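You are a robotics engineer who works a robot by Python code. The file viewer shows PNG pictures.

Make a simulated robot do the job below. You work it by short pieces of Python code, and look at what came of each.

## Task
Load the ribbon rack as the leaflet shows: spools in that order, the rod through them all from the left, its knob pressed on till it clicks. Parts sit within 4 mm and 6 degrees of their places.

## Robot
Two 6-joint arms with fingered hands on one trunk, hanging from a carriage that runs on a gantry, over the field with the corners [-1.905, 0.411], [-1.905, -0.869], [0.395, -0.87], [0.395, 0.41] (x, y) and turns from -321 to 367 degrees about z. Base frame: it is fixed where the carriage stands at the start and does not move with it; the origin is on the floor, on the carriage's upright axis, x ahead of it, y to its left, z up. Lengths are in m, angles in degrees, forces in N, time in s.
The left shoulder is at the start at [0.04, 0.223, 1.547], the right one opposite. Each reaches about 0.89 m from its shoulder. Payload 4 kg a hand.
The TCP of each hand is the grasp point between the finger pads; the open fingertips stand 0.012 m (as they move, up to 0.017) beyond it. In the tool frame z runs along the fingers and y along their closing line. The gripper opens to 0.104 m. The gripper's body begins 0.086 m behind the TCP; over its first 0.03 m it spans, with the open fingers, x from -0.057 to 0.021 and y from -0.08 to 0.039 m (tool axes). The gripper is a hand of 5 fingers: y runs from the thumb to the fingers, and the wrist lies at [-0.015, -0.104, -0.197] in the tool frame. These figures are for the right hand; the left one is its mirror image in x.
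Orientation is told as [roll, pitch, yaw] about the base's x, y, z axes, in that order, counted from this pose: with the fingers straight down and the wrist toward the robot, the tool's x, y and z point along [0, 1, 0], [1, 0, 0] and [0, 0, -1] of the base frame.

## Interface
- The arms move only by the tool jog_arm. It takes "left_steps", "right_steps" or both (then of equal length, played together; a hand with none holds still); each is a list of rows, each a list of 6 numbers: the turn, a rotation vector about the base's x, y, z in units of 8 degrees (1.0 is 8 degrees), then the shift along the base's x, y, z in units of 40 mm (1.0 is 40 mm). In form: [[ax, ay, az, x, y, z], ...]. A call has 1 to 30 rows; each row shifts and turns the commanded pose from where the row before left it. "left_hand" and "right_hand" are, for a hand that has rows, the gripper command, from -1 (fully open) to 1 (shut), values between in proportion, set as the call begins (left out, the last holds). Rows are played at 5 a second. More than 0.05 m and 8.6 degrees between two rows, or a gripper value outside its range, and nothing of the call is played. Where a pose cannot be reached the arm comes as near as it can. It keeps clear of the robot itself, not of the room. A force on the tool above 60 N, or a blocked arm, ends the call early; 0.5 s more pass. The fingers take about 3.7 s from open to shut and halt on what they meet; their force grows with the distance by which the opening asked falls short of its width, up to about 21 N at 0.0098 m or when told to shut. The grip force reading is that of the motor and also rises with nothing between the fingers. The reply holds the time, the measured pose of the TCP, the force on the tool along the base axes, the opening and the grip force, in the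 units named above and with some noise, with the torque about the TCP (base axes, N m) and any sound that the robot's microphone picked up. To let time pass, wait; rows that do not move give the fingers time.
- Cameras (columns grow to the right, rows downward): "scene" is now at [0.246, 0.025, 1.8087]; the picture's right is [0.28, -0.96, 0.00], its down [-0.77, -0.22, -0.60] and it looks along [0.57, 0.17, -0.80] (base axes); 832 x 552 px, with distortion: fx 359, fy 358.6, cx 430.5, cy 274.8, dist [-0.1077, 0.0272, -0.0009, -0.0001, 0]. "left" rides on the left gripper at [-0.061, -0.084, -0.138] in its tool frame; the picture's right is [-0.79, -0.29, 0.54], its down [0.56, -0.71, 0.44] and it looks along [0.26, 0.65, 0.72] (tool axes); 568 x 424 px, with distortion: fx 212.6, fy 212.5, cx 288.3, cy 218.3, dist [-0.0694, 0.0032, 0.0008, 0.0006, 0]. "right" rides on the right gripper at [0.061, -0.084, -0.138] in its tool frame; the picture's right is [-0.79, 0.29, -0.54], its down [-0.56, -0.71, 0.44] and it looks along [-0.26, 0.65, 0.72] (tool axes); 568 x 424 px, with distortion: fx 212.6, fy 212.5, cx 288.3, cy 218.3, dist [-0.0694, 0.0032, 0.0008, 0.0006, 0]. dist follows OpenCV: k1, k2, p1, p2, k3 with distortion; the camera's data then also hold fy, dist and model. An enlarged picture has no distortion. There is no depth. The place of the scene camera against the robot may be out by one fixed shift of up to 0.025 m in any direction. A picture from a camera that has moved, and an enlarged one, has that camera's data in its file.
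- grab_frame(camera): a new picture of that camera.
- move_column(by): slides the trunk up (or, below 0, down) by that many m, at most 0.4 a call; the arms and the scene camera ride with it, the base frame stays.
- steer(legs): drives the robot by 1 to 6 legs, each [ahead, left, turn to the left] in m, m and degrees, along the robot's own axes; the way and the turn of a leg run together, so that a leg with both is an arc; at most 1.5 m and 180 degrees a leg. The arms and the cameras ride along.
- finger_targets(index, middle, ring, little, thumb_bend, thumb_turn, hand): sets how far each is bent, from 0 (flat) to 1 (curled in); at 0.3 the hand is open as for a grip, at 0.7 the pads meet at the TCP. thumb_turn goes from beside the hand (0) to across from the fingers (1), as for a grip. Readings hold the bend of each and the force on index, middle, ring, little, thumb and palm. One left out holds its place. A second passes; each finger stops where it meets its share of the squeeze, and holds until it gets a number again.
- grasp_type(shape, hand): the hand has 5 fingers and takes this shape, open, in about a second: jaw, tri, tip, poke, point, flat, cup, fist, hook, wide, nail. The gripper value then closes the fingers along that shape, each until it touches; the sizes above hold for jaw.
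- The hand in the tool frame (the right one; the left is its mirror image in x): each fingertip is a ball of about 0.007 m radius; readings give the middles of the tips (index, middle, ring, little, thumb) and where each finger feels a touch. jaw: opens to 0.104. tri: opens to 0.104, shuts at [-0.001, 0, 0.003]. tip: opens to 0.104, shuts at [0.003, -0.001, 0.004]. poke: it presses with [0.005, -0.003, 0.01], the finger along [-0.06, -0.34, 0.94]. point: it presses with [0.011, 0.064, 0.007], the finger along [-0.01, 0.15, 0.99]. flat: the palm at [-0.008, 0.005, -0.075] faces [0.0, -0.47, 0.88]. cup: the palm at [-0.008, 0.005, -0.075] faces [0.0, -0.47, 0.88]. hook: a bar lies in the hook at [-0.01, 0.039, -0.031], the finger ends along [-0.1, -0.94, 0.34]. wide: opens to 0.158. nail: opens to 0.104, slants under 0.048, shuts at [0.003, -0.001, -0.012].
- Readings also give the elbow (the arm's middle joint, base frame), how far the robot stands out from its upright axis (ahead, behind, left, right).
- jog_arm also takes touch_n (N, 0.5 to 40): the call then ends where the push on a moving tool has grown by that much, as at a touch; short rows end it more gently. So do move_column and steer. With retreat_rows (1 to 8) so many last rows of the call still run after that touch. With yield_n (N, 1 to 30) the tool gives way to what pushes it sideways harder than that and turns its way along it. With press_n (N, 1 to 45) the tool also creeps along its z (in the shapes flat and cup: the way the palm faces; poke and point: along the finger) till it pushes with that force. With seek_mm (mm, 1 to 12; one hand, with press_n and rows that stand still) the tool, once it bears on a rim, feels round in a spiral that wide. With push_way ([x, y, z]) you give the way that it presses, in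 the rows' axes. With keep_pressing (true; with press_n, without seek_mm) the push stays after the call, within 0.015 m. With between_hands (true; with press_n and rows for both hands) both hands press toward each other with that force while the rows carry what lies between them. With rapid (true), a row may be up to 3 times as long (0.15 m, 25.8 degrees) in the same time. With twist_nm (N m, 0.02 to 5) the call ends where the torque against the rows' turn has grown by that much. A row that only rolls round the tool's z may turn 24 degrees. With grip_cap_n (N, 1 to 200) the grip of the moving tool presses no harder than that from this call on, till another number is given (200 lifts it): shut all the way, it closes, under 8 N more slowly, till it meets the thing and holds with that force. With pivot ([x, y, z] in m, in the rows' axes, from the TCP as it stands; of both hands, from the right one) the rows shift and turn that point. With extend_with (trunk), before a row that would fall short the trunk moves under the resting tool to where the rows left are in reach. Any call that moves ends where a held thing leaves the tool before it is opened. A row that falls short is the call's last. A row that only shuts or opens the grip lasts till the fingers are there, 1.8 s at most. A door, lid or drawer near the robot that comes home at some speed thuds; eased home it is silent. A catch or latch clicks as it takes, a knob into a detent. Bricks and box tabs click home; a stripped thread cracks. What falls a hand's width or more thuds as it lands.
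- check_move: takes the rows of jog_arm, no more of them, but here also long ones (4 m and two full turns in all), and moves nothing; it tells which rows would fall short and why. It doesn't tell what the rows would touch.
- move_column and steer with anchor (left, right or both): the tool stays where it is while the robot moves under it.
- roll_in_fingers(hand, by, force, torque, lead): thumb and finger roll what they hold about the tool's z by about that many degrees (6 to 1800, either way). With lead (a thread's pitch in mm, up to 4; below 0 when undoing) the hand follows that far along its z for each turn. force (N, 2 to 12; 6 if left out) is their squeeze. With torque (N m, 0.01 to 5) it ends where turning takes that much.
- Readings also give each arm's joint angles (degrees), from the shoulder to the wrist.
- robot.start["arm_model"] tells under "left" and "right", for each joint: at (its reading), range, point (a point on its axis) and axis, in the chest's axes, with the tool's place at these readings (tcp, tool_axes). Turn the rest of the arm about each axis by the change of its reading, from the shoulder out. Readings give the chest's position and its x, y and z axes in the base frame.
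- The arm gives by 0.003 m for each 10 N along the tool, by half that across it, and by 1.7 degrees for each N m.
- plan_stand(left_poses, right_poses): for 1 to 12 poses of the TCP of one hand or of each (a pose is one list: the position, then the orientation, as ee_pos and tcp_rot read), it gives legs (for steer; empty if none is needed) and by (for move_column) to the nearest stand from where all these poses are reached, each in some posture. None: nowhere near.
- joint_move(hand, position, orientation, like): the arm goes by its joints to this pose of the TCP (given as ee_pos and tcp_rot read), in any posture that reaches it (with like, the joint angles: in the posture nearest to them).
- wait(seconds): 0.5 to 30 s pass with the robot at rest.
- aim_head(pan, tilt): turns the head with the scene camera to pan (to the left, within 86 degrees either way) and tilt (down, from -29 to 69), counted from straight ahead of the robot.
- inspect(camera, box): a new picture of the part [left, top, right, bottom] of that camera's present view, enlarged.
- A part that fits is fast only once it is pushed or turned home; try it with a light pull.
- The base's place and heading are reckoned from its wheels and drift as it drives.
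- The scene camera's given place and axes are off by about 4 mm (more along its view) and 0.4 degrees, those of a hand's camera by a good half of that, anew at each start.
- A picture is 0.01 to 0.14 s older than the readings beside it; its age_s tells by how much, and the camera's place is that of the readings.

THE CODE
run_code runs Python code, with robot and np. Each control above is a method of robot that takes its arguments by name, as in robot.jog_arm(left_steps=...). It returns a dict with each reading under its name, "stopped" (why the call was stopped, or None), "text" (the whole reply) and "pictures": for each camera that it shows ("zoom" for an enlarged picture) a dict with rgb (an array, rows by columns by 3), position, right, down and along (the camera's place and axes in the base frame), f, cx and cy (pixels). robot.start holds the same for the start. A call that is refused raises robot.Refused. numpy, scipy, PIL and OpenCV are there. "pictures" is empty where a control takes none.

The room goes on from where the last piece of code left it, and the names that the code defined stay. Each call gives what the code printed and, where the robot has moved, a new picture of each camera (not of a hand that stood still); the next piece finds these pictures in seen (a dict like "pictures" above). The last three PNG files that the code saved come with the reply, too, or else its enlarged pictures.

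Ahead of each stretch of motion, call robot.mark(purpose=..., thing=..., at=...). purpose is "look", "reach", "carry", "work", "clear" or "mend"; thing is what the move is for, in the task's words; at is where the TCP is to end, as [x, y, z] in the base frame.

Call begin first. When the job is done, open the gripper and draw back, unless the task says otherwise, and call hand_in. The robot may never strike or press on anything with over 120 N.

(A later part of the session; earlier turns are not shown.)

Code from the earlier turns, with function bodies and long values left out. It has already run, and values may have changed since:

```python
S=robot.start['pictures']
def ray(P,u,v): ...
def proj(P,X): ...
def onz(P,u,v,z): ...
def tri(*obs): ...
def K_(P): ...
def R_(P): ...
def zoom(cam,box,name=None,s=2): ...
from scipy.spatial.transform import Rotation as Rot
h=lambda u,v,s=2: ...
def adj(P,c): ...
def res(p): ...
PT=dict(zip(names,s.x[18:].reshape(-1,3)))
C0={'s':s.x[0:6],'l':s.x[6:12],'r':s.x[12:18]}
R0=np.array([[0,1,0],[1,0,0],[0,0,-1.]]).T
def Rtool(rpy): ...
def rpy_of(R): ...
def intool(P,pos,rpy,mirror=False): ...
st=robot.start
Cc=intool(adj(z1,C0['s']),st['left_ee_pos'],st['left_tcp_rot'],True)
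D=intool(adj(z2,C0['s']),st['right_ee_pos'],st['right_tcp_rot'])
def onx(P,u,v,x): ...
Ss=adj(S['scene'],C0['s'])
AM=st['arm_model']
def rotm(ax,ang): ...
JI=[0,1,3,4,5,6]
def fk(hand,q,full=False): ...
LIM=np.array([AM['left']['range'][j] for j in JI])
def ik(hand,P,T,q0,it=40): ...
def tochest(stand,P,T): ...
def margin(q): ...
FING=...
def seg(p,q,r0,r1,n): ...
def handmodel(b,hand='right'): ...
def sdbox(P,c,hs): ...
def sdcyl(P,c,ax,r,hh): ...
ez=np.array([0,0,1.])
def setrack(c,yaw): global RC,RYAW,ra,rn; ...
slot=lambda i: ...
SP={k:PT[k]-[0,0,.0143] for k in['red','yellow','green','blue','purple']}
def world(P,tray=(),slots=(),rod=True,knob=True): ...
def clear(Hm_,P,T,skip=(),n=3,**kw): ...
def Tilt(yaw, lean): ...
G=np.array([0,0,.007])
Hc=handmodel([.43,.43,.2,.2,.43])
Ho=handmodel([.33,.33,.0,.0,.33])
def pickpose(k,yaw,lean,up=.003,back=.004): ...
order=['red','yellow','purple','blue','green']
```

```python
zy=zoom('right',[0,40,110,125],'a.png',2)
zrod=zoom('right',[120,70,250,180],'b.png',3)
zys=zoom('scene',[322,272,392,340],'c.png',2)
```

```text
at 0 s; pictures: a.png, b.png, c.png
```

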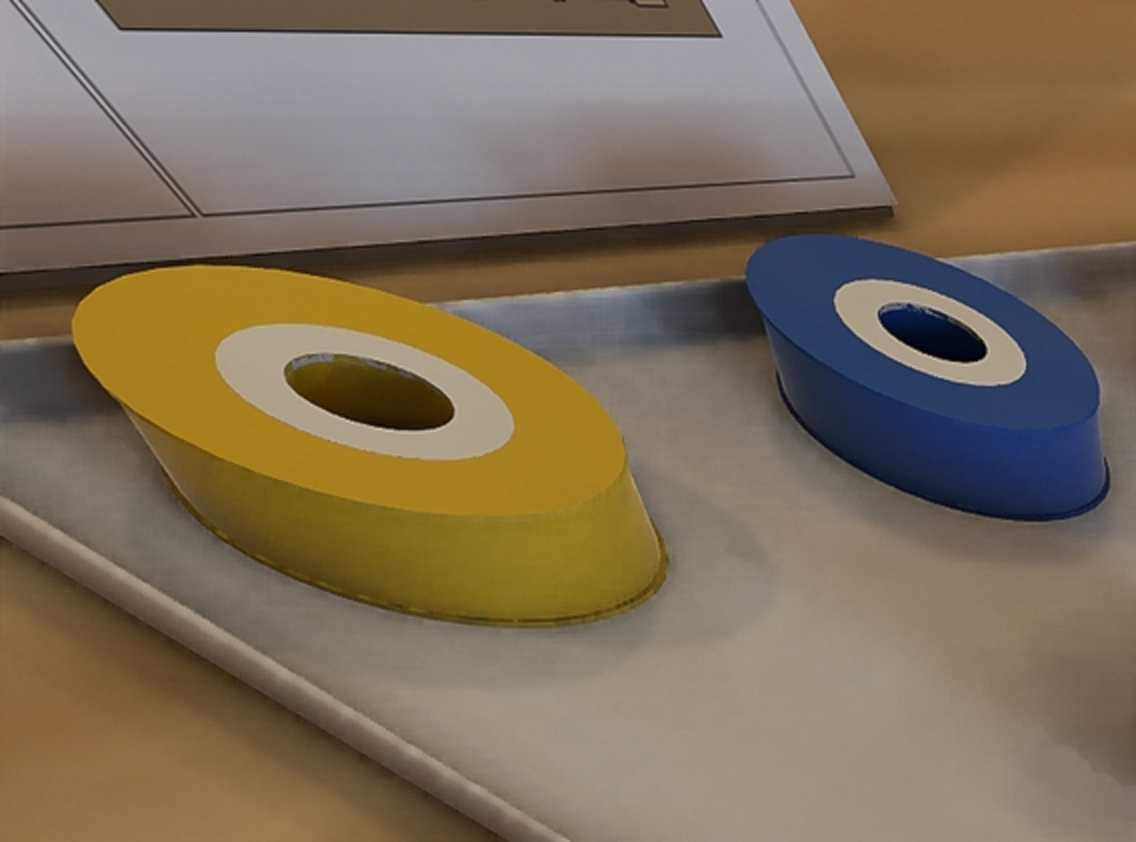

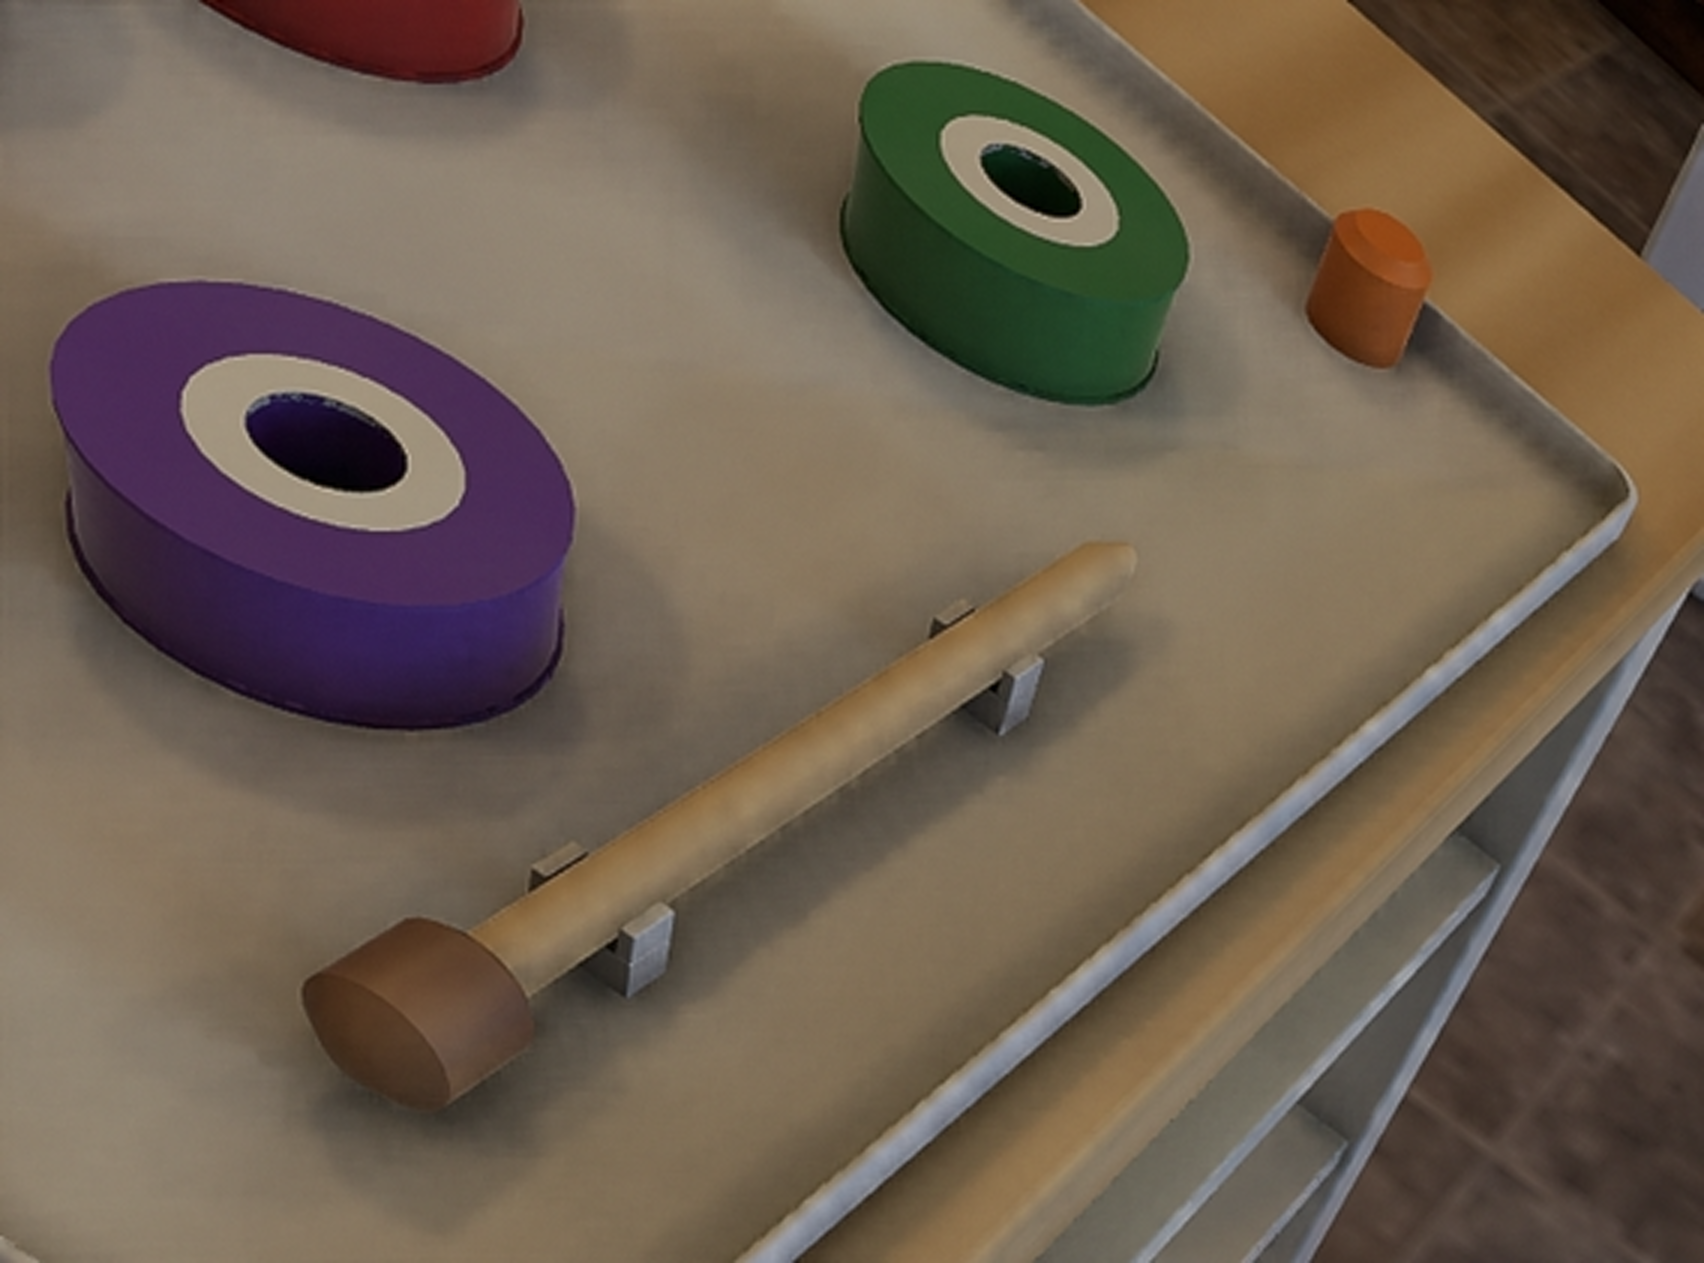

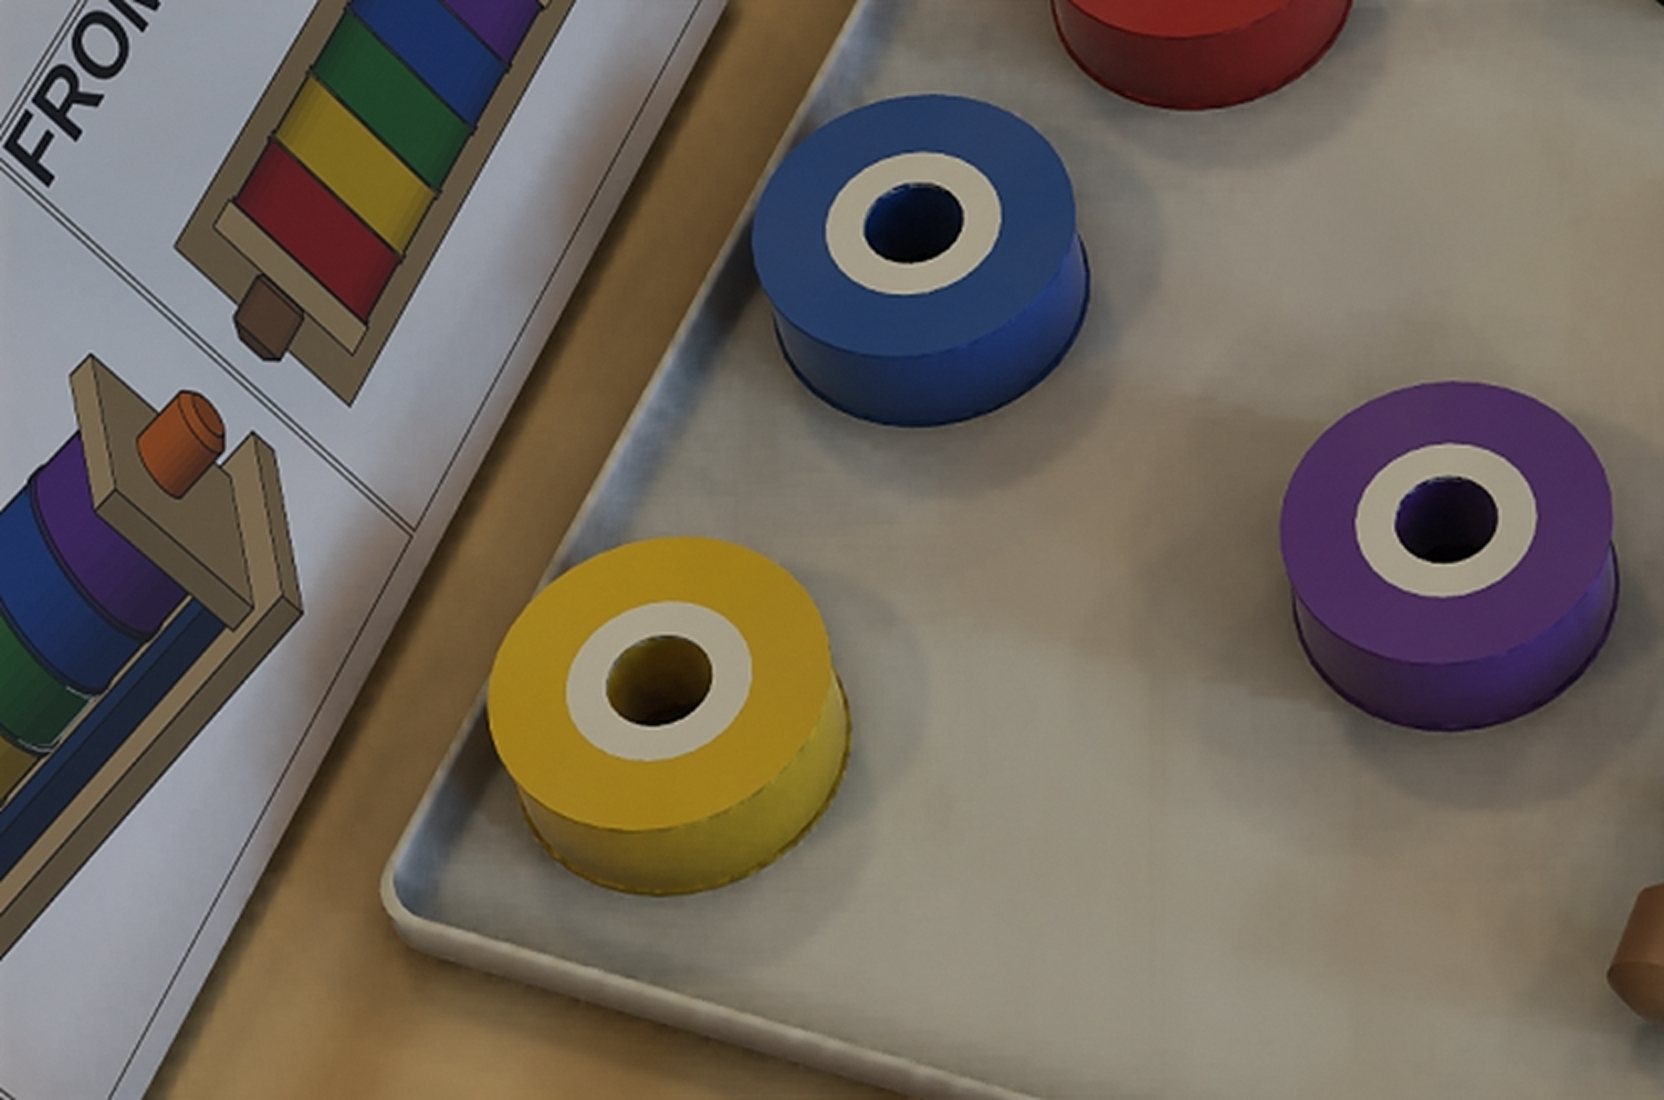

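```python
def circ(c,ax,r,n=120):
    ax=np.array(ax,float);u=np.cross(ax,[0.3,0.5,0.81]);u/=np.linalg.norm(u);v=np.cross(ax,u);t=np.linspace(0,2*np.pi,n)
    return np.array(c)+r*(np.outer(np.cos(t),u)+np.outer(np.sin(t),v))
def dcurve(P,X,uv):
    q=proj(P,X);return np.linalg.norm(q-np.array(uv),axis=1).min()
Ry=adj(zy,C0['r']);Sy=adj(zys,C0['s']);Rr=adj(zrod,C0['r'])
for th in np.arange(.025,.031,.001):
    print(round(th,3),[round(dcurve(P,circ(PT[k]-ez*th,ez,.0348,2000),h(*uv)),1) for P,k,uv in[(Ry,'yellow',(520,628)),(Sy,'yellow',(665,894)),(Sy,'purple',(1450,731)),(Rr,'purple',(410,729,3)),(Ry,'blue',(1030,521))]])
# rim L: intersect the planes through its top edge
def edge(P,a,b):
    o,d1=ray(P,*a);_,d2=ray(P,*b);n=np.cross(d1,d2);n/=np.linalg.norm(n);return n,n@o
n1,d1=edge(Ry,h(0,342),h(1136,242));n2,d2=edge(Sy,h(420,805),h(858,0))
for x in(.75,.9):print(np.linalg.solve(np.array([n1,n2,[1,0,0]]),[d1,d2,x]))
n1,d1=edge(Ry,h(0,495),h(568,842));n2,d2=edge(Sy,h(430,917),h(1030,1098))
print(np.linalg.solve(np.array([n1,n2,[0,1,0]]),[d1,d2,.47]))
for uv in[(670,903),(625,935),(627,996),(1043,657),(1001,735)]:print(onz(Rr,*h(*uv,3),.781),onz(Rr,*h(*uv,3),.7665))
def dray(P,uv,p,ax):
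    o,d=ray(P,*uv);n=np.cross(d,ax);n/=np.linalg.norm(n);return (o-p)@n
ax=PT['tip']-PT['head'];ax/=np.linalg.norm(ax)
print([dray(Rr,h(*uv,3),PT['head'],ax) for uv in[(750,755),(800,815),(360,950),(490,1075)]])
```

```text
0.025 [np.float64(6.2), np.float64(3.2), np.float64(4.6), np.float64(4.2), np.float64(5.2)]
0.026 [np.float64(4.3), np.float64(2.0), np.float64(3.4), np.float64(2.8), np.float64(3.6)]
0.027 [np.float64(2.4), np.float64(0.8), np.float64(2.2), np.float64(1.4), np.float64(2.0)]
0.028 [np.float64(0.5), np.float64(0.4), np.float64(1.0), np.float64(0.1), np.float64(0.4)]
0.029 [np.float64(1.4), np.float64(1.5), np.float64(0.3), np.float64(1.5), np.float64(1.1)]
0.03 [np.float64(3.2), np.float64(2.7), np.float64(1.4), np.float64(2.9), np.float64(2.7)]
[0.75   0.5095 0.7778]
[0.9    0.5072 0.7775]
[0.697  0.47   0.7744]
[0.8058 0.2419 0.781 ] [0.8174 0.2487 0.7665]
[0.7945 0.2419 0.781 ] [0.8056 0.2486 0.7665]
[0.7841 0.2339 0.781 ] [0.7947 0.2403 0.7665]
[0.9153 0.2392 0.781 ] [0.9317 0.2458 0.7665]
[0.8891 0.2319 0.781 ] [0.9043 0.2382 0.7665]
[np.float64(-0.005286078761362694), np.float64(0.006731828485381948), np.float64(-0.010731204482084535), np.float64(0.012742836087336475)]
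at 0 s; pictures: none, as the robot has not moved
```

```python
import time
def placepose(i,lean,ga=0,up=.003,back=.004):
    T=rotm(ra,ga)@Tilt(RYAW+90,lean);side=-np.sign(lean)*ra
    return slot(i)+side*up+rotm(ra,ga)@ez*back-T@G,T
KN=np.array([1.11,.268,.781])
def PG(c,T):return np.array(c)-T@G,T
posesR={'red':pickpose('red',105,50),'pr':placepose(0,-40),'yellow':pickpose('yellow',148,50),'py':placepose(1,-40),
'purple':pickpose('purple',55,-44),'pp':placepose(4,46),'blue':pickpose('blue',30,-44),'green':pickpose('green',55,-44),'pg':placepose(2,46),
'knob':PG(KN,Tilt(90,45)),'pk':PG(RC+ra*.12,Tilt(RYAW+90,-45))}
posesL={'rod':PG([.762,.25,.781],Tilt(89,0)),'in0':PG(RC-ra*.30,Tilt(RYAW+90,0)),'in1':PG(RC-ra*.10,Tilt(RYAW+90,0))}
seeds=[[30,20,70,0,-40,0],[20,20,80,80,-60,-60],[20,20,80,-80,-60,60],[20,20,80,0,40,0],[20,20,80,80,60,-60],[20,20,80,-80,60,60]]
def sols(hand,stand,P,T,sd=seeds):
    p,t=tochest(stand,P,T);o=[]
    for s_ in sd:
        q,e=ik(hand,p,t,s_,25)
        if e<5e-4 and not any(np.abs(q-x).max()<2 for x in o):o.append(q)
    return o
t0=time.time()
for stand in[(.39,-.08,75,1.3),(.39,-.05,60,1.33),(.39,-.12,90,1.3)]:
    print(stand)
    for n,(P,T) in posesR.items():print('  R',n,[np.round(q).astype(int).tolist() for q in sols('right',stand,P,T)])
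    for n,(P,T) in posesL.items():print('  L',n,[np.round(q).astype(int).tolist() for q in sols('left',stand,P,T)])
print(time.time()-t0)
```

```text
(0.39, -0.08, 75, 1.3)
  R red [[20, 8, 58, -20, -22, -32]]
  R pr [[16, -18, 85, 36, -103, -32], [17, -6, 68, -134, 93, 136]]
  R yellow [[11, -1, 83, 33, -44, -105], [12, 9, 65, -118, 34, 52]]
  R py [[20, -15, 80, 39, -102, -32], [21, -4, 62, -132, 92, 134]]
  R purple [[-4, 26, 92, 55, -39, 22], [-2, 30, 69, -91, 33, 166]]
  R pp []
  R blue [[16, 9, 68, 11, -29, 56]]
  R green [[24, 39, 43, 93, -50, -21]]
  R pg []
  R knob [[6, 28, 68, -6, -26, -17], [6, 42, 65, -160, 24, 149]]
  R pk []
  L rod []
  L in0 []
  L in1 []
(0.39, -0.05, 60, 1.33)
  R red [[32, -4, 33, -37, -7, -28], [32, 5, 33, -143, 7, 82]]
  R pr [[19, -17, 56, -146, 93, 125]]
  R yellow [[17, -13, 69, 35, -45, -123], [19, -4, 49, -117, 36, 32]]
  R py [[25, -15, 47, -144, 91, 123]]
  R purple [[9, 10, 79, 53, -50, 1], [11, 16, 55, -102, 43, 153]]
  R pp []
  R blue [[27, -4, 50, 18, -24, 33], [29, 5, 33, -115, 16, 169]]
  R green []
  R pg []
  R knob [[22, 12, 52, -2, -20, -43], [23, 24, 45, -143, 16, 105]]
  R pk []
  L rod []
  L in0 []
  L in1 []
(0.39, -0.12, 90, 1.3)
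  R red [[11, 22, 62, -24, -24, -9]]
  R pr [[13, -1, 92, 51, -95, -20], [14, 9, 71, -119, 85, 143]]
  R yellow [[4, 13, 87, 33, -35, -87], [5, 23, 68, -110, 25, 62]]
  R py [[16, 2, 87, 54, -94, -21], [18, 11, 65, -117, 85, 140]]
  R purple [[-19, 40, 94, 52, -19, 43], [-17, 41, 72, -65, 18, 158]]
  R pp []
  R blue [[7, 23, 70, 5, -25, 80]]
  R green [[5, 53, 45, 120, -42, -25], [13, 45, 16, -49, 53, 125]]
  R pg []
  R knob [[-12, 43, 67, -18, -23, 21]]
  R pk []
  L rod []
  L in0 []
  L in1 []
1.0955946445465088
at 0 s; pictures: none, as the robot has not moved
```

```python
seeds2=[[30,20,70,0,-40,0],[20,20,80,80,-60,-60],[20,0,80,-80,-60,60],[0,0,100,60,-60,-150]]
t0=time.time();outl=[]
for x in(.2,.26,.32,.39):
  for y in(-.25,-.15,-.05,.03):
    for hd in(60,75,90,105):
      for z in(1.2,1.28,1.36):
        stand=(x,y,hd,z);ms=[];ok=True
        for n in['pg','green','red','knob','pp','pr','py','yellow','purple','blue']:
            ss=sols('right',stand,*posesR[n],sd=seeds2)
            if not ss: ok=False;break
            ms.append(max(margin(q) for q in ss))
        if ok:outl.append((min(ms),stand,np.round(ms)))
outl.sort(key=lambda a:-a[0])
for o in outl[:15]:print(o)
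print(time.time()-t0)
```

```text
(np.float64(4.973216885891475), (0.39, -0.25, 105, 1.2), array([ 6., 25., 62., 33., 17., 26., 25., 56.,  5., 65.]))
6.314241409301758
at 0 s; pictures: none, as the robot has not moved
```

```python
opts={'pg':[(g,placepose(2,46,g)) for g in(0,)],
'green':[(y,pickpose('green',y,-44)) for y in(-20,45,60)],
'red':[(y,pickpose('red',y,50)) for y in(100,)],
'knob':[(y,PG(KN,Tilt(y,45))) for y in(90,)],
'pk':[(0,PG(RC+ra*.11,Tilt(RYAW+90,-45)))],
'pr':[(0,placepose(0,-40))],'yellow':[(148,pickpose('yellow',148,50))],
'purple':[(y,pickpose('purple',y,-44)) for y in(30,60)],
'blue':[(y,pickpose('blue',y,-44)) for y in(25,)]}
t0=time.time();outl=[]
for x in(.2,.25,.30,.35,.39):
  for y in(-.28,-.22,-.16,-.1,-.04):
    for hd in(80,88,96,104,112):
      for z in(1.15,1.2,1.25,1.3):
        stand=(x,y,hd,z);ms=[];ok=True
        for n,op in opts.items():
            b=[(round(margin(q)),yy) for yy,po in op for q in sols('right',stand,*po,sd=seeds2)]
            if not b and n=='pk':b=[(99,'no')]
            if not b: ok=False;break
            ms.append(max(b))
        if ok:outl.append((min(m[0] for m in ms),stand,ms))
outl.sort(key=lambda a:-a[0])
print(list(opts))
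for o in outl[:25]:print(o)
print(time.time()-t0)
```

```text
['pg', 'green', 'red', 'knob', 'pk', 'pr', 'yellow', 'purple', 'blue']
(22, (0.3, -0.28, 104, 1.15), [(24, 0), (28, -20), (39, 100), (52, 90), (99, 'no'), (22, 0), (66, 148), (22, 60), (55, 25)])
(19, (0.25, -0.22, 96, 1.2), [(20, 0), (37, -20), (22, 100), (32, 90), (99, 'no'), (19, 0), (60, 148), (54, 60), (45, 25)])
(19, (0.25, -0.22, 104, 1.2), [(25, 0), (19, -20), (38, 100), (38, 90), (99, 'no'), (31, 0), (64, 148), (36, 60), (53, 25)])
(19, (0.39, -0.28, 112, 1.25), [(19, 0), (20, 45), (42, 100), (38, 90), (99, 'no'), (35, 0), (60, 148), (34, 60), (55, 25)])
(18, (0.25, -0.16, 96, 1.2), [(18, 0), (24, -20), (53, 100), (50, 90), (99, 'no'), (24, 0), (56, 148), (31, 60), (64, 25)])
(18, (0.25, -0.16, 96, 1.25), [(18, 0), (25, -20), (37, 100), (37, 90), (99, 'no'), (25, 0), (63, 148), (33, 60), (53, 25)])
(17, (0.3, -0.22, 104, 1.25), [(21, 0), (17, -20), (36, 100), (41, 90), (99, 'no'), (31, 0), (64, 148), (36, 60), (52, 25)])
(16, (0.25, -0.22, 96, 1.15), [(20, 0), (38, -20), (41, 100), (46, 90), (99, 'no'), (16, 0), (64, 148), (46, 60), (56, 25)])
(15, (0.2, -0.1, 88, 1.2), [(15, 0), (38, -20), (50, 100), (39, 90), (99, 'no'), (18, 0), (57, 148), (38, 60), (61, 25)])
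(15, (0.3, -0.28, 104, 1.2), [(24, 0), (29, -20), (15, 100), (40, 90), (99, 'no'), (24, 0), (62, 148), (48, 60), (43, 25)])
(15, (0.35, -0.28, 104, 1.2), [(15, 0), (34, 45), (38, 100), (56, 90), (99, 'no'), (24, 0), (57, 148), (46, 60), (54, 25)])
(15, (0.39, -0.22, 112, 1.3), [(15, 0), (18, 45), (47, 100), (33, 90), (99, 'no'), (41, 0), (58, 148), (26, 60), (37, 25)])
(14, (0.35, -0.28, 104, 1.15), [(14, 0), (37, 45), (51, 100), (45, 90), (99, 'no'), (21, 0), (60, 148), (29, 60), (64, 25)])
(13, (0.3, -0.22, 104, 1.2), [(21, 0), (13, -20), (52, 100), (41, 90), (99, 'no'), (30, 0), (58, 148), (28, 60), (63, 25)])
(13, (0.35, -0.22, 104, 1.3), [(13, 0), (14, -20), (27, 100), (39, 90), (99, 'no'), (32, 0), (54, 148), (47, 60), (46, 25)])
(12, (0.25, -0.1, 96, 1.3), [(17, 0), (12, -20), (37, 100), (34, 90), (99, 'no'), (32, 0), (60, 148), (41, 60), (54, 25)])
(12, (0.3, -0.28, 96, 1.15), [(12, 0), (44, -20), (18, 100), (46, 90), (99, 'no'), (15, 0), (52, 148), (68, 60), (44, 25)])
(11, (0.2, -0.16, 88, 1.15), [(18, 0), (50, -20), (39, 100), (30, 90), (99, 'no'), (11, 0), (61, 148), (58, 60), (53, 25)])
(11, (0.25, -0.1, 96, 1.25), [(15, 0), (11, -20), (56, 100), (38, 90), (14, 0), (33, 0), (53, 148), (36, 60), (62, 25)])
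(11, (0.3, -0.22, 96, 1.25), [(11, 0), (30, -20), (19, 100), (39, 90), (99, 'no'), (22, 0), (52, 148), (62, 60), (44, 25)])
(11, (0.35, -0.22, 104, 1.25), [(11, 0), (26, 45), (49, 100), (45, 90), (99, 'no'), (30, 0), (58, 148), (35, 60), (60, 25)])
(10, (0.25, -0.1, 112, 1.3), [(25, 0), (10, -20), (37, 100), (13, 90), (25, 0), (38, 0), (26, 148), (18, 60), (19, 25)])
(10, (0.35, -0.28, 112, 1.25), [(26, 0), (10, -20), (30, 100), (43, 90), (99, 'no'), (36, 0), (65, 148), (38, 60), (48, 25)])
(10, (0.39, -0.28, 104, 1.25), [(10, 0), (41, 45), (30, 100), (55, 90), (99, 'no'), (28, 0), (49, 148), (53, 60), (48, 25)])
(9, (0.2, -0.04, 80, 1.25), [(9, 0), (43, -20), (47, 100), (28, 90), (99, 'no'), (12, 0), (58, 148), (54, 60), (58, 25)])
41.920674085617065
at 0 s; pictures: none, as the robot has not moved
```

```python
opts={'in0':[(l,PG(RC-ra*.295,Tilt(RYAW+90,l))) for l in(0,)],
'pg':[(g,placepose(2,46,g)) for g in(0,)],
'green':[(y,pickpose('green',y,-44)) for y in(-20,45,60)],
'red':[(y,pickpose('red',y,50)) for y in(100,)],
'knob':[(y,PG(KN,Tilt(y,45))) for y in(90,)],
'pr':[(0,placepose(0,-40))],'py':[(0,placepose(1,-40))],'yellow':[(148,pickpose('yellow',148,50))],
'purple':[(y,pickpose('purple',y,-44)) for y in(60,)],
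'blue':[(y,pickpose('blue',y,-44)) for y in(25,)],'rod':[(0,PG([.762,.25,.781],Tilt(89,0)))]}
t0=time.time();outl=[]
for x in(.27,.31,.35,.385):
  for y in(-.31,-.27,-.23,-.19):
    for hd in(104,108,112,116,120):
      for z in(1.2,1.25,1.3):
        stand=(x,y,hd,z);ms=[];ok=True
        for n,op in opts.items():
            b=[(round(margin(q)),yy) for yy,po in op for q in sols('right',stand,*po,sd=seeds2)]
            if not b: ok=False;break
            ms.append(max(b))
        if ok:outl.append((min(m[0] for m in ms),stand,ms))
outl.sort(key=lambda a:-a[0])
print(list(opts))
for o in outl[:15]:print(o)
print(time.time()-t0)
stand=outl[0][1]
for n,op in opts.items():
    for yy,po in op:print(n,yy,[np.round(q).astype(int).tolist() for q in sols('right',stand,*po,sd=seeds+seeds2)])
```

```text
['in0', 'pg', 'green', 'red', 'knob', 'pr', 'py', 'yellow', 'purple', 'blue', 'rod']
11.411373138427734
Traceback (most recent call last):
  File "code17", line 24, in <module>
    stand=outl[0][1]
          ~~~~^^^
IndexError: list index out of range
at 0 s; pictures: none, as the robot has not moved
```

```python
stand=(.36,-.26,110,1.25)
for n,op in opts.items():
    for yy,po in op:print(n,yy,[np.round(q).astype(int).tolist() for q in sols('right',stand,*po,sd=seeds+seeds2)])
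for l in(0,-20,-40):
  for d in(.295,.2,.1):print(l,d,[np.round(q).astype(int).tolist() for q in sols('right',stand,*PG(RC-ra*d,Tilt(RYAW+90,l)),sd=seeds+seeds2)])
# second stand: left hand rod, right hand knob
def search(optsL,optsR,xs,ys,hds,zs):
    outl=[]
    for x in xs:
      for y in ys:
        for hd in hds:
          for z in zs:
            stand=(x,y,hd,z);ms=[];ok=True
            for hand,oo in(('left',optsL),('right',optsR)):
              for n,op in oo.items():
                b=[(round(margin(q)),yy) for yy,po in op for q in sols(hand,stand,*po,sd=seeds2[:3])]
                if not b: ok=False;break
                ms.append(max(b))
              if not ok:break
            if ok:outl.append((min(m[0] for m in ms),stand,ms))
    outl.sort(key=lambda a:-a[0]);return outl
oR={'pk':[((g,l),PG(RC+ra*.13,rotm(ra,g)@Tilt(RYAW+90,l))) for g,l in((20,-40),)]}
for sgn in(1,-1):
    oL={'rod':[(0,PG([.762,.25,.781],Tilt(90*sgn-1,0)))],'in0':[(0,PG(RC-ra*.295,Tilt(RYAW+90*sgn,0)))],'in1':[(0,PG(RC-ra*.10,Tilt(RYAW+90*sgn,0)))]}
    o=search(oL,oR,(.3,.385),(-.2,-.12,-.04,.04,.12),(15,30,45,60,75),(1.25,1.32,1.39))
    print(sgn);[print(x) for x in o[:8]]
```

```text
in0 0 []
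pg 0 [[1, -3, 104, -23, -52, -36]]
green -20 [[-17, 52, 67, -6, -56, 163]]
green 45 []
green 60 []
red 100 [[15, 41, 43, -18, -24, 8]]
knob 90 [[-25, 60, 53, -12, -18, 48]]
pr 0 [[17, 31, 84, 78, -80, -12], [20, 33, 59, -96, 78, 145]]
py 0 [[21, 32, 77, 80, -82, -16], [24, 34, 51, -96, 80, 140]]
yellow 148 [[3, 39, 78, 40, -24, -64], [5, 43, 56, -85, 19, 61]]
purple 60 [[-31, 58, 68, -3, 14, 123]]
blue 25 [[5, 43, 56, 3, -23, 109]]
rod 0 []
0 0.295 []
0 0.2 [[1, -15, 119, 1, -87, -28], [1, 15, 113, -153, 78, 164]]
0 0.1 [[6, 8, 113, 21, -84, -18], [7, 29, 101, -138, 71, 161]]
-20 0.295 [[-2, -21, 121, 12, -93, -19], [-2, 7, 111, -144, 79, 168]]
-20 0.2 [[3, 3, 117, 32, -89, -8], [4, 22, 101, -128, 74, 166]]
-20 0.1 [[8, 21, 106, 49, -81, -7], [10, 32, 86, -116, 71, 157]]
-40 0.295 [[-1, -3, 117, 43, -88, -1], [0, 13, 98, -120, 74, 168]]
-40 0.2 [[4, 16, 108, 60, -81, 1], [6, 24, 86, -107, 73, 161]]
-40 0.1 [[12, 28, 93, 74, -79, -7], [14, 31, 68, -98, 76, 150]]
1
-1
at 0 s; pictures: none, as the robot has not moved
```

```python
warm={}
rng=np.random.default_rng(0)
def best(hand,stand,key,P,T):
    p,t=tochest(stand,P,T)
    sd=([warm[key]] if key in warm else [])+[[10,20,80,0,-40,0],[0,30,70,0,-40,110],[10,10,90,50,-80,-20],[10,10,90,-50,-80,20]]
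    for s_ in sd:
        q,e=ik(hand,p,t,s_,25)
        if e<5e-4 and q[4]<0 and abs(q[3])<120:warm[key]=q;return q
    return None
def score(q):return min(margin(q),-q[4]-5,q[2]-20)
def search(oL,oR,xs,ys,hds,zs):
    outl=[]
    for x in xs:
      for y in ys:
        for hd in hds:
          for z in zs:
            stand=(x,y,hd,z);ms=[];ok=True
            for hand,oo in(('left',oL),('right',oR)):
              for n,op in oo.items():
                b=[(round(score(q)),yy) for yy,po in op for q in [best(hand,stand,(hand,n,yy),*po)] if q is not None]
                if not b: ok=False;break
                ms.append(max(b))
              if not ok:break
            if ok:outl.append((min(m[0] for m in ms),stand,ms))
    outl.sort(key=lambda a:-a[0]);return outl
opts={'in0':[(g,PG(RC-ra*.295,rotm(ra,g)@Tilt(RYAW+90,0))) for g in(0,15,25)],
'red':[(y,pickpose('red',y,50)) for y in(100,)],
'pg':[(g,placepose(2,46,g)) for g in(0,)],
'green':[(y,pickpose('green',y,-44)) for y in(-20,)],
'pr':[(0,placepose(0,-40))],'py':[(0,placepose(1,-40))],'yellow':[(148,pickpose('yellow',148,50))],
'purple':[(y,pickpose('purple',y,-44)) for y in(35,60)],
'blue':[(y,pickpose('blue',y,-44)) for y in(25,)],'rod':[(0,PG([.762,.25,.781],Tilt(89,0)))]}
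o=search({},opts,(.17,.2,.23,.26,.29),(-.26,-.22,-.18,-.14),(92,97,102,107,112),(1.16,1.2,1.24,1.28))
print(list(opts));[print(x) for x in o[:14]]
stand=o[0][1]
for n,op in opts.items():
    for yy,po in op:print(n,yy,best('right',stand,('right',n,yy),*po))
```

```text
['in0', 'red', 'pg', 'green', 'pr', 'py', 'yellow', 'purple', 'blue', 'rod']
(-7, (0.23, -0.14, 92, 1.28), [(2, 25), (-7, 100), (18, 0), (20, -20), (22, 0), (21, 0), (28, 148), (33, 60), (14, 25), (24, 0)])
in0 0 None
in0 15 None
in0 25 [-37.359  -20.9575 136.5407  38.0322 -65.1141 -66.5254]
red 100 [ 40.5281  32.3533  12.9659   6.1792  -2.3683 -41.2706]
pg 0 [ -9.567   -5.1733 113.2502  -4.9939 -47.283  -60.1363]
green -20 [  8.9635  41.5695  40.3291 -19.2907 -30.2892 143.4175]
pr 0 [ 15.7186  25.2183  85.1952  76.7191 -92.5313 -23.2208]
py 0 [ 20.7047  25.8032  77.3     76.7548 -93.9052 -27.0376]
yellow 148 [  10.3586   35.5216   71.9418   69.2327  -32.9899 -104.052 ]
purple 35 [-17.6615  48.9668  76.7613  36.6309  -9.4711  76.203 ]
purple 60 [  1.3596  55.2498  52.7415 118.2432 -40.6587 -20.0534]
blue 25 [ 22.6403  36.6138  43.1108  41.5027 -19.0807  50.3746]
rod 0 [-31.4266  60.2238 100.7866  38.6266 -29.1288  25.3735]
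at 0 s; pictures: none, as the robot has not moved
```

```python
opts={'red':[(y,pickpose('red',y,50)) for y in(100,135)],
'pg':[(g,placepose(2,46,g)) for g in(0,)],
'green':[(y,pickpose('green',y,-44)) for y in(-20,45)],
'pr':[(0,placepose(0,-40))],'py':[(0,placepose(1,-40))],'yellow':[(148,pickpose('yellow',148,50))],
'purple':[(y,pickpose('purple',y,-44)) for y in(30,45,60)],
'blue':[(y,pickpose('blue',y,-44)) for y in(10,25,35)]}
o=search({},opts,(.24,.28,.32,.35,.385),(-.26,-.22,-.18,-.14,-.1,-.06),(88,94,100,106,112),(1.2,1.25,1.3))
print(list(opts));[print(x) for x in o[:14]]
for stand in (o[0][1],o[1][1]):
  for n,op in opts.items():
    for yy,po in op:print(n,yy,best('right',stand,('right',n,yy),*po))
oL={'in0':[(g,PG(RC-ra*.295,rotm(ra,g)@Tilt(RYAW+90,0))) for g in (0,)],'in1':[(g,PG(RC-ra*.10,rotm(ra,g)@Tilt(RYAW+90,0))) for g in (0,)]}
oR={'pk':[((g,l),PG(RC+ra*.13,rotm(ra,g)@Tilt(RYAW+90,l))) for g,l in((20,-40),(0,-40))]}
o=search(oL,oR,(.32,.385),(-.3,-.24,-.18,-.12,-.06,0),(55,62,70,78,86,94),(1.15,1.22,1.29,1.36));[print('C',x) for x in o[:8]]
oL={'in0':[(g,PG(RC-ra*.295,rotm(ra,g)@Tilt(RYAW-90,0))) for g in (0,)],'in1':[(g,PG(RC-ra*.10,rotm(ra,g)@Tilt(RYAW-90,0))) for g in (0,)]}
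o=search(oL,oR,(.32,.385),(-.24,-.18,-.12,-.06,0,.06),(48,55,62,70,78,86,94),(1.15,1.22,1.29,1.36));[print('Cb',x) for x in o[:8]]
```

```text
['red', 'pg', 'green', 'pr', 'py', 'yellow', 'purple', 'blue']
(18, (0.24, -0.18, 94, 1.2), [(19, 100), (18, 0), (35, -20), (19, 0), (18, 0), (33, 148), (27, 60), (30, 10)])
(17, (0.35, -0.26, 106, 1.25), [(19, 135), (17, 0), (18, -20), (30, 0), (29, 0), (23, 148), (18, 30), (29, 10)])
(13, (0.32, -0.26, 100, 1.2), [(23, 135), (13, 0), (31, -20), (21, 0), (21, 0), (33, 148), (24, 30), (33, 10)])
(13, (0.385, -0.26, 106, 1.3), [(16, 135), (13, 0), (15, -20), (33, 0), (33, 0), (19, 148), (16, 30), (20, 10)])
(12, (0.28, -0.22, 100, 1.2), [(23, 135), (19, 0), (26, -20), (24, 0), (22, 0), (30, 148), (12, 30), (32, 10)])
(12, (0.32, -0.22, 100, 1.25), [(23, 135), (12, 0), (23, -20), (26, 0), (25, 0), (27, 148), (16, 30), (28, 10)])
(11, (0.28, -0.22, 94, 1.2), [(15, 100), (11, 0), (38, -20), (17, 0), (17, 0), (36, 148), (27, 60), (31, 10)])
(11, (0.385, -0.26, 106, 1.25), [(22, 100), (11, 0), (17, -20), (30, 0), (29, 0), (25, 148), (24, 30), (33, 10)])
(10, (0.24, -0.18, 88, 1.2), [(10, 100), (10, 0), (33, -20), (13, 0), (12, 0), (40, 148), (37, 60), (29, 10)])
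(10, (0.24, -0.14, 88, 1.25), [(10, 100), (10, 0), (31, -20), (16, 0), (16, 0), (34, 148), (34, 60), (23, 35)])
(10, (0.28, -0.18, 94, 1.25), [(15, 135), (10, 0), (30, -20), (21, 0), (20, 0), (30, 148), (23, 60), (25, 10)])
(10, (0.32, -0.22, 100, 1.2), [(27, 100), (10, 0), (23, -20), (23, 0), (22, 0), (31, 148), (20, 30), (37, 10)])
(10, (0.35, -0.26, 100, 1.25), [(18, 135), (10, 0), (27, -20), (25, 0), (25, 0), (28, 148), (22, 30), (24, 10)])
(10, (0.385, -0.26, 106, 1.2), [(32, 100), (10, 0), (16, -20), (27, 0), (26, 0), (31, 148), (22, 30), (43, 10)])
red 100 [ 30.4971  36.9806  41.7278   4.6305 -23.7106 -31.6587]
red 135 None
pg 0 [ -0.4575  -4.8988 119.3087  -6.6596 -62.4408 -58.7078]
green -20 [  3.4848  48.9755  58.9813  -5.1441 -45.9694 136.9275]
green 45 None
pr 0 [ 21.6605  28.6245  89.9794  80.217  -95.8206 -12.6997]
py 0 [ 26.3572  28.9332  82.1356  79.8969 -97.4207 -16.7901]
yellow 148 [ 12.2495  39.4559  80.2315  59.1944 -38.2301 -87.3919]
purple 30 [-25.7667  59.7588  84.9145   2.2768 -15.4647 126.4492]
purple 45 [-24.0026  66.0064  84.8065  62.6897  -9.0854  64.1532]
purple 60 [ -8.7956  66.688   69.2477 119.2775 -31.5658  -2.8944]
blue 10 [ 19.2431  36.3517  58.1069   0.6255 -35.0935 100.3457]
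blue 25 [ 20.235   41.0539  56.4008  30.1074 -29.473   68.0159]
blue 35 [ 24.8862  44.0399  50.5243  55.1404 -31.3111  38.6387]
red 100 [ 24.4096  36.5855  35.4727 -21.3533 -20.7061   2.5564]
red 135 [  16.0529   50.5966   46.971    85.8302  -23.8038 -105.6419]
pg 0 [  3.8786  -6.1397 101.6017 -21.9963 -51.0413 -41.6337]
green -20 [ -5.9635  46.7456  62.4095 -10.5708 -53.9028 154.0843]
green 45 None
pr 0 [ 22.5079  25.8173  79.9698  73.7367 -85.0517 -14.4457]
py 0 [ 26.9363  27.0583  72.1663  74.7953 -86.1414 -18.7528]
yellow 148 [ 10.2005  34.8794  74.1464  44.2681 -28.4935 -74.832 ]
purple 30 [-25.9249  50.4751  82.9931 -17.47   -23.2202 143.7786]
purple 45 [-25.772   53.6137  77.0613  -4.71    -5.362  125.8139]
purple 60 [-22.4236  64.9836  78.4306 109.3107 -10.9079  14.3103]
blue 10 [ 15.4232  34.6081  51.7342 -15.7982 -33.9521 122.9663]
blue 25 [ 13.8486  38.7047  52.0549   7.1238 -23.1043  96.6123]
blue 35 [ 15.439   41.9018  51.0358  35.4917 -21.0685  65.2973]
at 0 s; pictures: none, as the robot has not moved
```

```python
def mapit(hand,key,poses,hd,z,xs=(.15,.23,.31,.39),ys=(-.3,-.22,-.14,-.06,.02,.1)):
    rows=[]
    for x in xs:
        r_=[]
        for y in ys:
            qs=[best(hand,(x,y,hd,z),(hand,key,i),*po) for i,po in enumerate(poses)]
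            r_.append('  .' if any(q is None for q in qs) else '%3d'%min(score(q) for q in qs))
        rows.append(''.join(r_))
    return ' |'.join(rows)
sets=[('left','front',[PG(RC-ra*d,Tilt(RYAW+90,0)) for d in(.295,.1)]),
('left','front-25',[PG(RC-ra*d,rotm(ra,-25)@Tilt(RYAW+90,15)) for d in(.295,.1)]),
('left','back',[PG(RC-ra*d,Tilt(RYAW-90,0)) for d in(.295,.1)]),
('left','back+25',[PG(RC-ra*d,rotm(ra,25)@Tilt(RYAW-90,0)) for d in(.295,.1)]),
('right','pk0',[PG(RC+ra*.12,Tilt(RYAW+90,-40))]),
('left','pickF',[PG([.762,.25,.781],Tilt(89,0))]),('left','pickB',[PG([.762,.25,.781],Tilt(-91,0))]),('right','knob',[PG(KN,Tilt(90,50))])]
for hd in(30,45,60,75,90):
  for z in(1.25,1.38):
    print(hd,z)
    for hand,key,po in sets:print('   %-9s'%key,mapit(hand,key,po,hd,z))
```

```text
30 1.25
   front       3  .  .  .  .  . |  1  .  .  .  .  . |  .  0  .  .  .  . |  .  .  .  .  .  .
   front-25    5  2  .  .  .  . |  4  2  .  .  .  . |  .  .  .  .  .  . |  .  .  .  .  .  .
   back       15 10  2  .  .  . |  .  .  .  .  .  . |  .  .  .  .  .  . |  .  .  .  .  .  .
   back+25     .  .  .  .  .  . |  4  .  .  .  .  . |  .  .  .  .  .  . |  .  .  .  .  .  .
   pk0         .  .  .  .  .  . |  .  .  .  .  .  . |  .  .  .  .  .  . |  .  .  .  .  .  .
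   pickF       .  .  .  .  .  . |  .  .  .  .  .  . | 13  5  .  .  .  . | 15  5  .  .  .  .
   pickB       .  .  .  .  .  . |  .  .  .  .  .  . |  .  .  .  8  .  . |  .  4  .  .  .  .
   knob        .  .  .  .  .  . |  .  .  .  .  .  . |  .  .  .  .  . 19 |  .  .  .  . 10 17
30 1.38
   front      14  2  .  .  .  . | 19  6  .  .  .  . | 21 12  .  .  .  . | 21 18  3  .  .  .
   front-25   24  9  .  .  .  . | 28 17  .  .  .  . | 23 19  7  .  .  . |  5  4  1  .  .  .
   back       19 28 24  7  .  . | 28 25 18 14  .  . | 26 19 15 11  7  . |  .  0  0  .  .  .
   back+25    18 16  2  .  .  . | 23 20  8  .  .  . | 24 17 14  .  .  . | 13 12 11  7  .  .
   pk0         .  .  .  .  .  . |  .  .  .  .  .  . |  .  .  .  .  .  . |  .  .  .  .  .  .
   pickF       .  .  .  .  .  . |  .  .  .  .  .  . |  .  . -4  .  .  . | 14 10  2  .  .  .
   pickB       .  .  .  .  .  . |  .  .  .  .  .  . |  .  .  .  .  .  . |  .  .  . 12  4  .
   knob        .  .  .  .  .  . |  .  .  .  .  .  . |  .  .  .  .  .  . |  .  .  .  .  .  .
45 1.25
   front       .  .  .  .  .  . |  1  .  .  .  .  . | 11  .  .  .  .  . |  9  5  .  .  .  .
   front-25    4  .  .  .  .  . |  9  .  .  .  .  . |  7  2  .  .  .  . |  .  .  .  .  .  .
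   back        2  .  .  .  .  . |  8  3  .  .  .  . |  6  5  .  .  .  . |  .  .  .  .  .  .
   back+25     .  .  .  .  .  . |  .  .  .  .  .  . |  .  .  .  .  .  . |  .  .  .  .  .  .
   pk0         .  .  .  .  .  . |  .  .  .  .  .  . |  .  .  .  .  .  0 |  .  .  .  .  .  .
   pickF       .  .  .  .  .  . |  .  .  .  .  .  . |  .  .  .  .  .  . |  2  .  .  .  .  .
   pickB       .  .  .  .  .  . |  .  .  .  .  .  . |  .  .  .  .  .  . |  .  .  4  .  .  .
   knob        .  .  .  .  .  . |  .  .  .  .  .  2 |  .  .  .  . 20 26 |  .  .  . 19 25 31
45 1.38
   front       .  .  .  .  .  . |  7  .  .  .  .  . | 14  2  .  .  .  . | 23 12  .  .  .  .
   front-25    9  .  .  .  .  . | 18  5  .  .  .  . | 27 17  0  .  .  . | 26 20 13  .  .  .
   back        . 15  9  .  .  . |  5 18 16  4  .  . | 21 18 16 14  1  . | 19 20 17 12  8  0
   back+25     .  3  .  .  .  . | 13 10  .  .  .  . | 16 15  6  .  .  . | 19 15 13  2  .  .
   pk0         .  .  .  .  .  . |  .  .  .  .  .  . |  .  .  .  .  .  . |  .  .  .  .  .  .
   pickF       .  .  .  .  .  . |  .  .  .  .  .  . |  .  .  .  .  .  . |  . -4  .  .  .  .
   pickB       .  .  .  .  .  . |  .  .  .  .  .  . |  .  .  .  .  .  . |  .  .  .  .  .  .
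   knob        .  .  .  .  .  . |  .  .  .  .  .  . |  .  .  .  .  .  . |  .  .  .  . -1  8
60 1.25
   front       .  .  .  .  .  . |  .  .  .  .  .  . |  .  .  .  .  .  . |  6  .  .  .  .  .
   front-25    .  .  .  .  .  . |  .  .  .  .  .  . |  9  .  .  .  .  . | 11  3  .  .  .  .
   back        .  .  .  .  .  . |  .  .  .  .  .  . |  .  .  .  .  .  . |  .  .  .  .  .  .
   back+25     .  .  .  .  .  . |  .  .  .  .  .  . |  .  .  .  .  .  . |  .  .  .  .  .  .
   pk0         .  .  .  .  .  5 |  .  .  .  .  .  . |  .  .  .  .  8  . |  .  .  .  .  6  .
   pickF       .  .  .  .  .  . |  .  .  .  .  .  . |  .  .  .  .  .  . |  .  .  .  .  .  .
   pickB       .  .  .  .  .  . |  .  .  .  .  .  . |  .  .  .  .  .  . |  .  .  .  .  .  .
   knob        .  .  .  .  .  . |  .  .  .  . 16 18 |  .  .  . 18 22 19 |  .  . 18 26 27 23
60 1.38
   front       .  .  .  .  .  . |  .  .  .  .  .  . |  2  .  .  .  .  . | 10  2  .  .  .  .
   front-25    .  .  .  .  .  . |  4  .  .  .  .  . | 12  4  .  .  .  . | 19 12  3  .  .  .
   back        .  .  .  .  .  . |  .  6  4  .  .  . |  .  7  6  4  .  . | 11 11  7  5  4  .
   back+25     .  .  .  .  .  . |  .  .  .  .  .  . | 11  6  .  .  .  . | 11 11  5  .  .  .
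   pk0         .  .  .  .  .  . |  .  .  .  .  .  . |  .  .  .  .  . 17 |  .  .  .  .  . 10
   pickF       .  .  .  .  .  . |  .  .  .  .  .  . |  .  .  .  .  .  . |  .  .  .  .  .  .
   pickB       .  .  .  .  .  . |  .  .  .  .  .  . |  .  .  .  .  .  . |  .  .  .  .  .  .
   knob        .  .  .  .  .  . |  .  .  .  .  .  . |  .  .  .  .  .  3 |  .  .  .  .  . -2
75 1.25
   front       .  .  .  .  .  . |  .  .  .  .  .  . |  .  .  .  .  .  . |  .  .  .  .  .  .
   front-25    .  .  .  .  .  . |  .  .  .  .  .  . |  .  .  .  .  .  . |  2  .  .  .  .  .
   back        .  .  .  .  .  . |  .  .  .  .  .  . |  .  .  .  .  .  . |  .  .  .  .  .  .
   back+25     .  .  .  .  .  . |  .  .  .  .  .  . |  .  .  .  .  .  . |  .  .  .  .  .  .
   pk0         .  .  .  .  .  3 |  .  .  .  .  6  6 |  .  .  . 15  6  6 |  .  .  . 14  6  4
   pickF       .  .  .  .  .  . |  .  .  .  .  .  . |  .  .  .  .  .  . |  .  .  .  .  .  .
   pickB       .  .  .  .  .  . |  .  .  .  .  .  . |  .  .  .  .  .  . |  .  .  .  .  .  .
   knob        .  .  .  .  .  . |  .  .  . 11  9  0 |  .  . 15 18 13  3 |  . 18 25 26 22 19
75 1.38
   front       .  .  .  .  .  . |  .  .  .  .  .  . |  .  .  .  .  .  . |  .  .  .  .  .  .
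   front-25    .  .  .  .  .  . |  .  .  .  .  .  . |  0  .  .  .  .  . |  6  .  .  .  .  .
   back        .  .  .  .  .  . |  .  .  .  .  .  . |  .  .  .  .  .  . |  .  .  .  .  .  .
   back+25     .  .  .  .  .  . |  .  .  .  .  .  . |  .  .  .  .  .  . | -3  1  .  .  .  .
   pk0         .  .  .  .  .  . |  .  .  .  .  . 15 |  .  .  .  . 10 16 |  .  .  .  . 22 17
   pickF       .  .  .  .  .  . |  .  .  .  .  .  . |  .  .  .  .  .  . |  .  .  .  .  .  .
   pickB       .  .  .  .  .  . |  .  .  .  .  .  . |  .  .  .  .  .  . |  .  .  .  .  .  .
   knob        .  .  .  .  .  . |  .  .  .  .  .  . |  .  .  .  .  .  . |  .  .  .  .  0  4
90 1.25
   front       .  .  .  .  .  . |  .  .  .  .  .  . |  .  .  .  .  .  . |  .  .  .  .  .  .
   front-25    .  .  .  .  .  . |  .  .  .  .  .  . |  .  .  .  .  .  . |  .  .  .  .  .  .
   back        .  .  .  .  .  . |  .  .  .  .  .  . |  .  .  .  .  .  . |  .  .  .  .  .  .
   back+25     .  .  .  .  .  . |  .  .  .  .  .  . |  .  .  .  .  .  . |  .  .  .  .  .  .
   pk0         .  .  .  . 12 24 |  .  .  . 13 19 33 |  .  .  . 16 22 35 |  .  . 21 17 20 28
   pickF       .  .  .  .  .  . |  .  .  .  .  .  . |  .  .  .  .  .  . |  .  .  .  .  .  .
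   pickB       .  .  .  .  .  . |  .  .  .  .  .  . |  .  .  .  .  .  . |  .  .  .  .  .  .
   knob        .  .  .  .  .  . |  .  .  4  .  .  7 |  . 10 13 10 12  . | 11 24 26 26  1  .
90 1.38
   front       .  .  .  .  .  . |  .  .  .  .  .  . |  .  .  .  .  .  . |  .  .  .  .  .  .
   front-25    .  .  .  .  .  . |  .  .  .  .  .  . |  .  .  .  .  .  . |  .  .  .  .  .  .
   back        .  .  .  .  .  . |  .  .  .  .  .  . |  .  .  .  .  .  . |  .  .  .  .  .  .
   back+25     .  .  .  .  .  . |  .  .  .  .  .  . |  .  .  .  .  .  . |  .  .  .  .  .  .
   pk0         .  .  .  .  . 19 |  .  .  .  . 20 26 |  .  .  .  . 25 30 |  .  .  . 22 27 30
   pickF       .  .  .  .  .  . |  .  .  .  .  .  . |  .  .  .  .  .  . |  .  .  .  .  .  .
   pickB       .  .  .  .  .  . |  .  .  .  .  .  . |  .  .  .  .  .  . |  .  .  .  .  .  .
   knob        .  .  .  .  .  . |  .  .  .  .  .  . |  .  .  .  .  .  . |  .  .  2  7 12 19
at 0 s; pictures: none, as the robot has not moved
```

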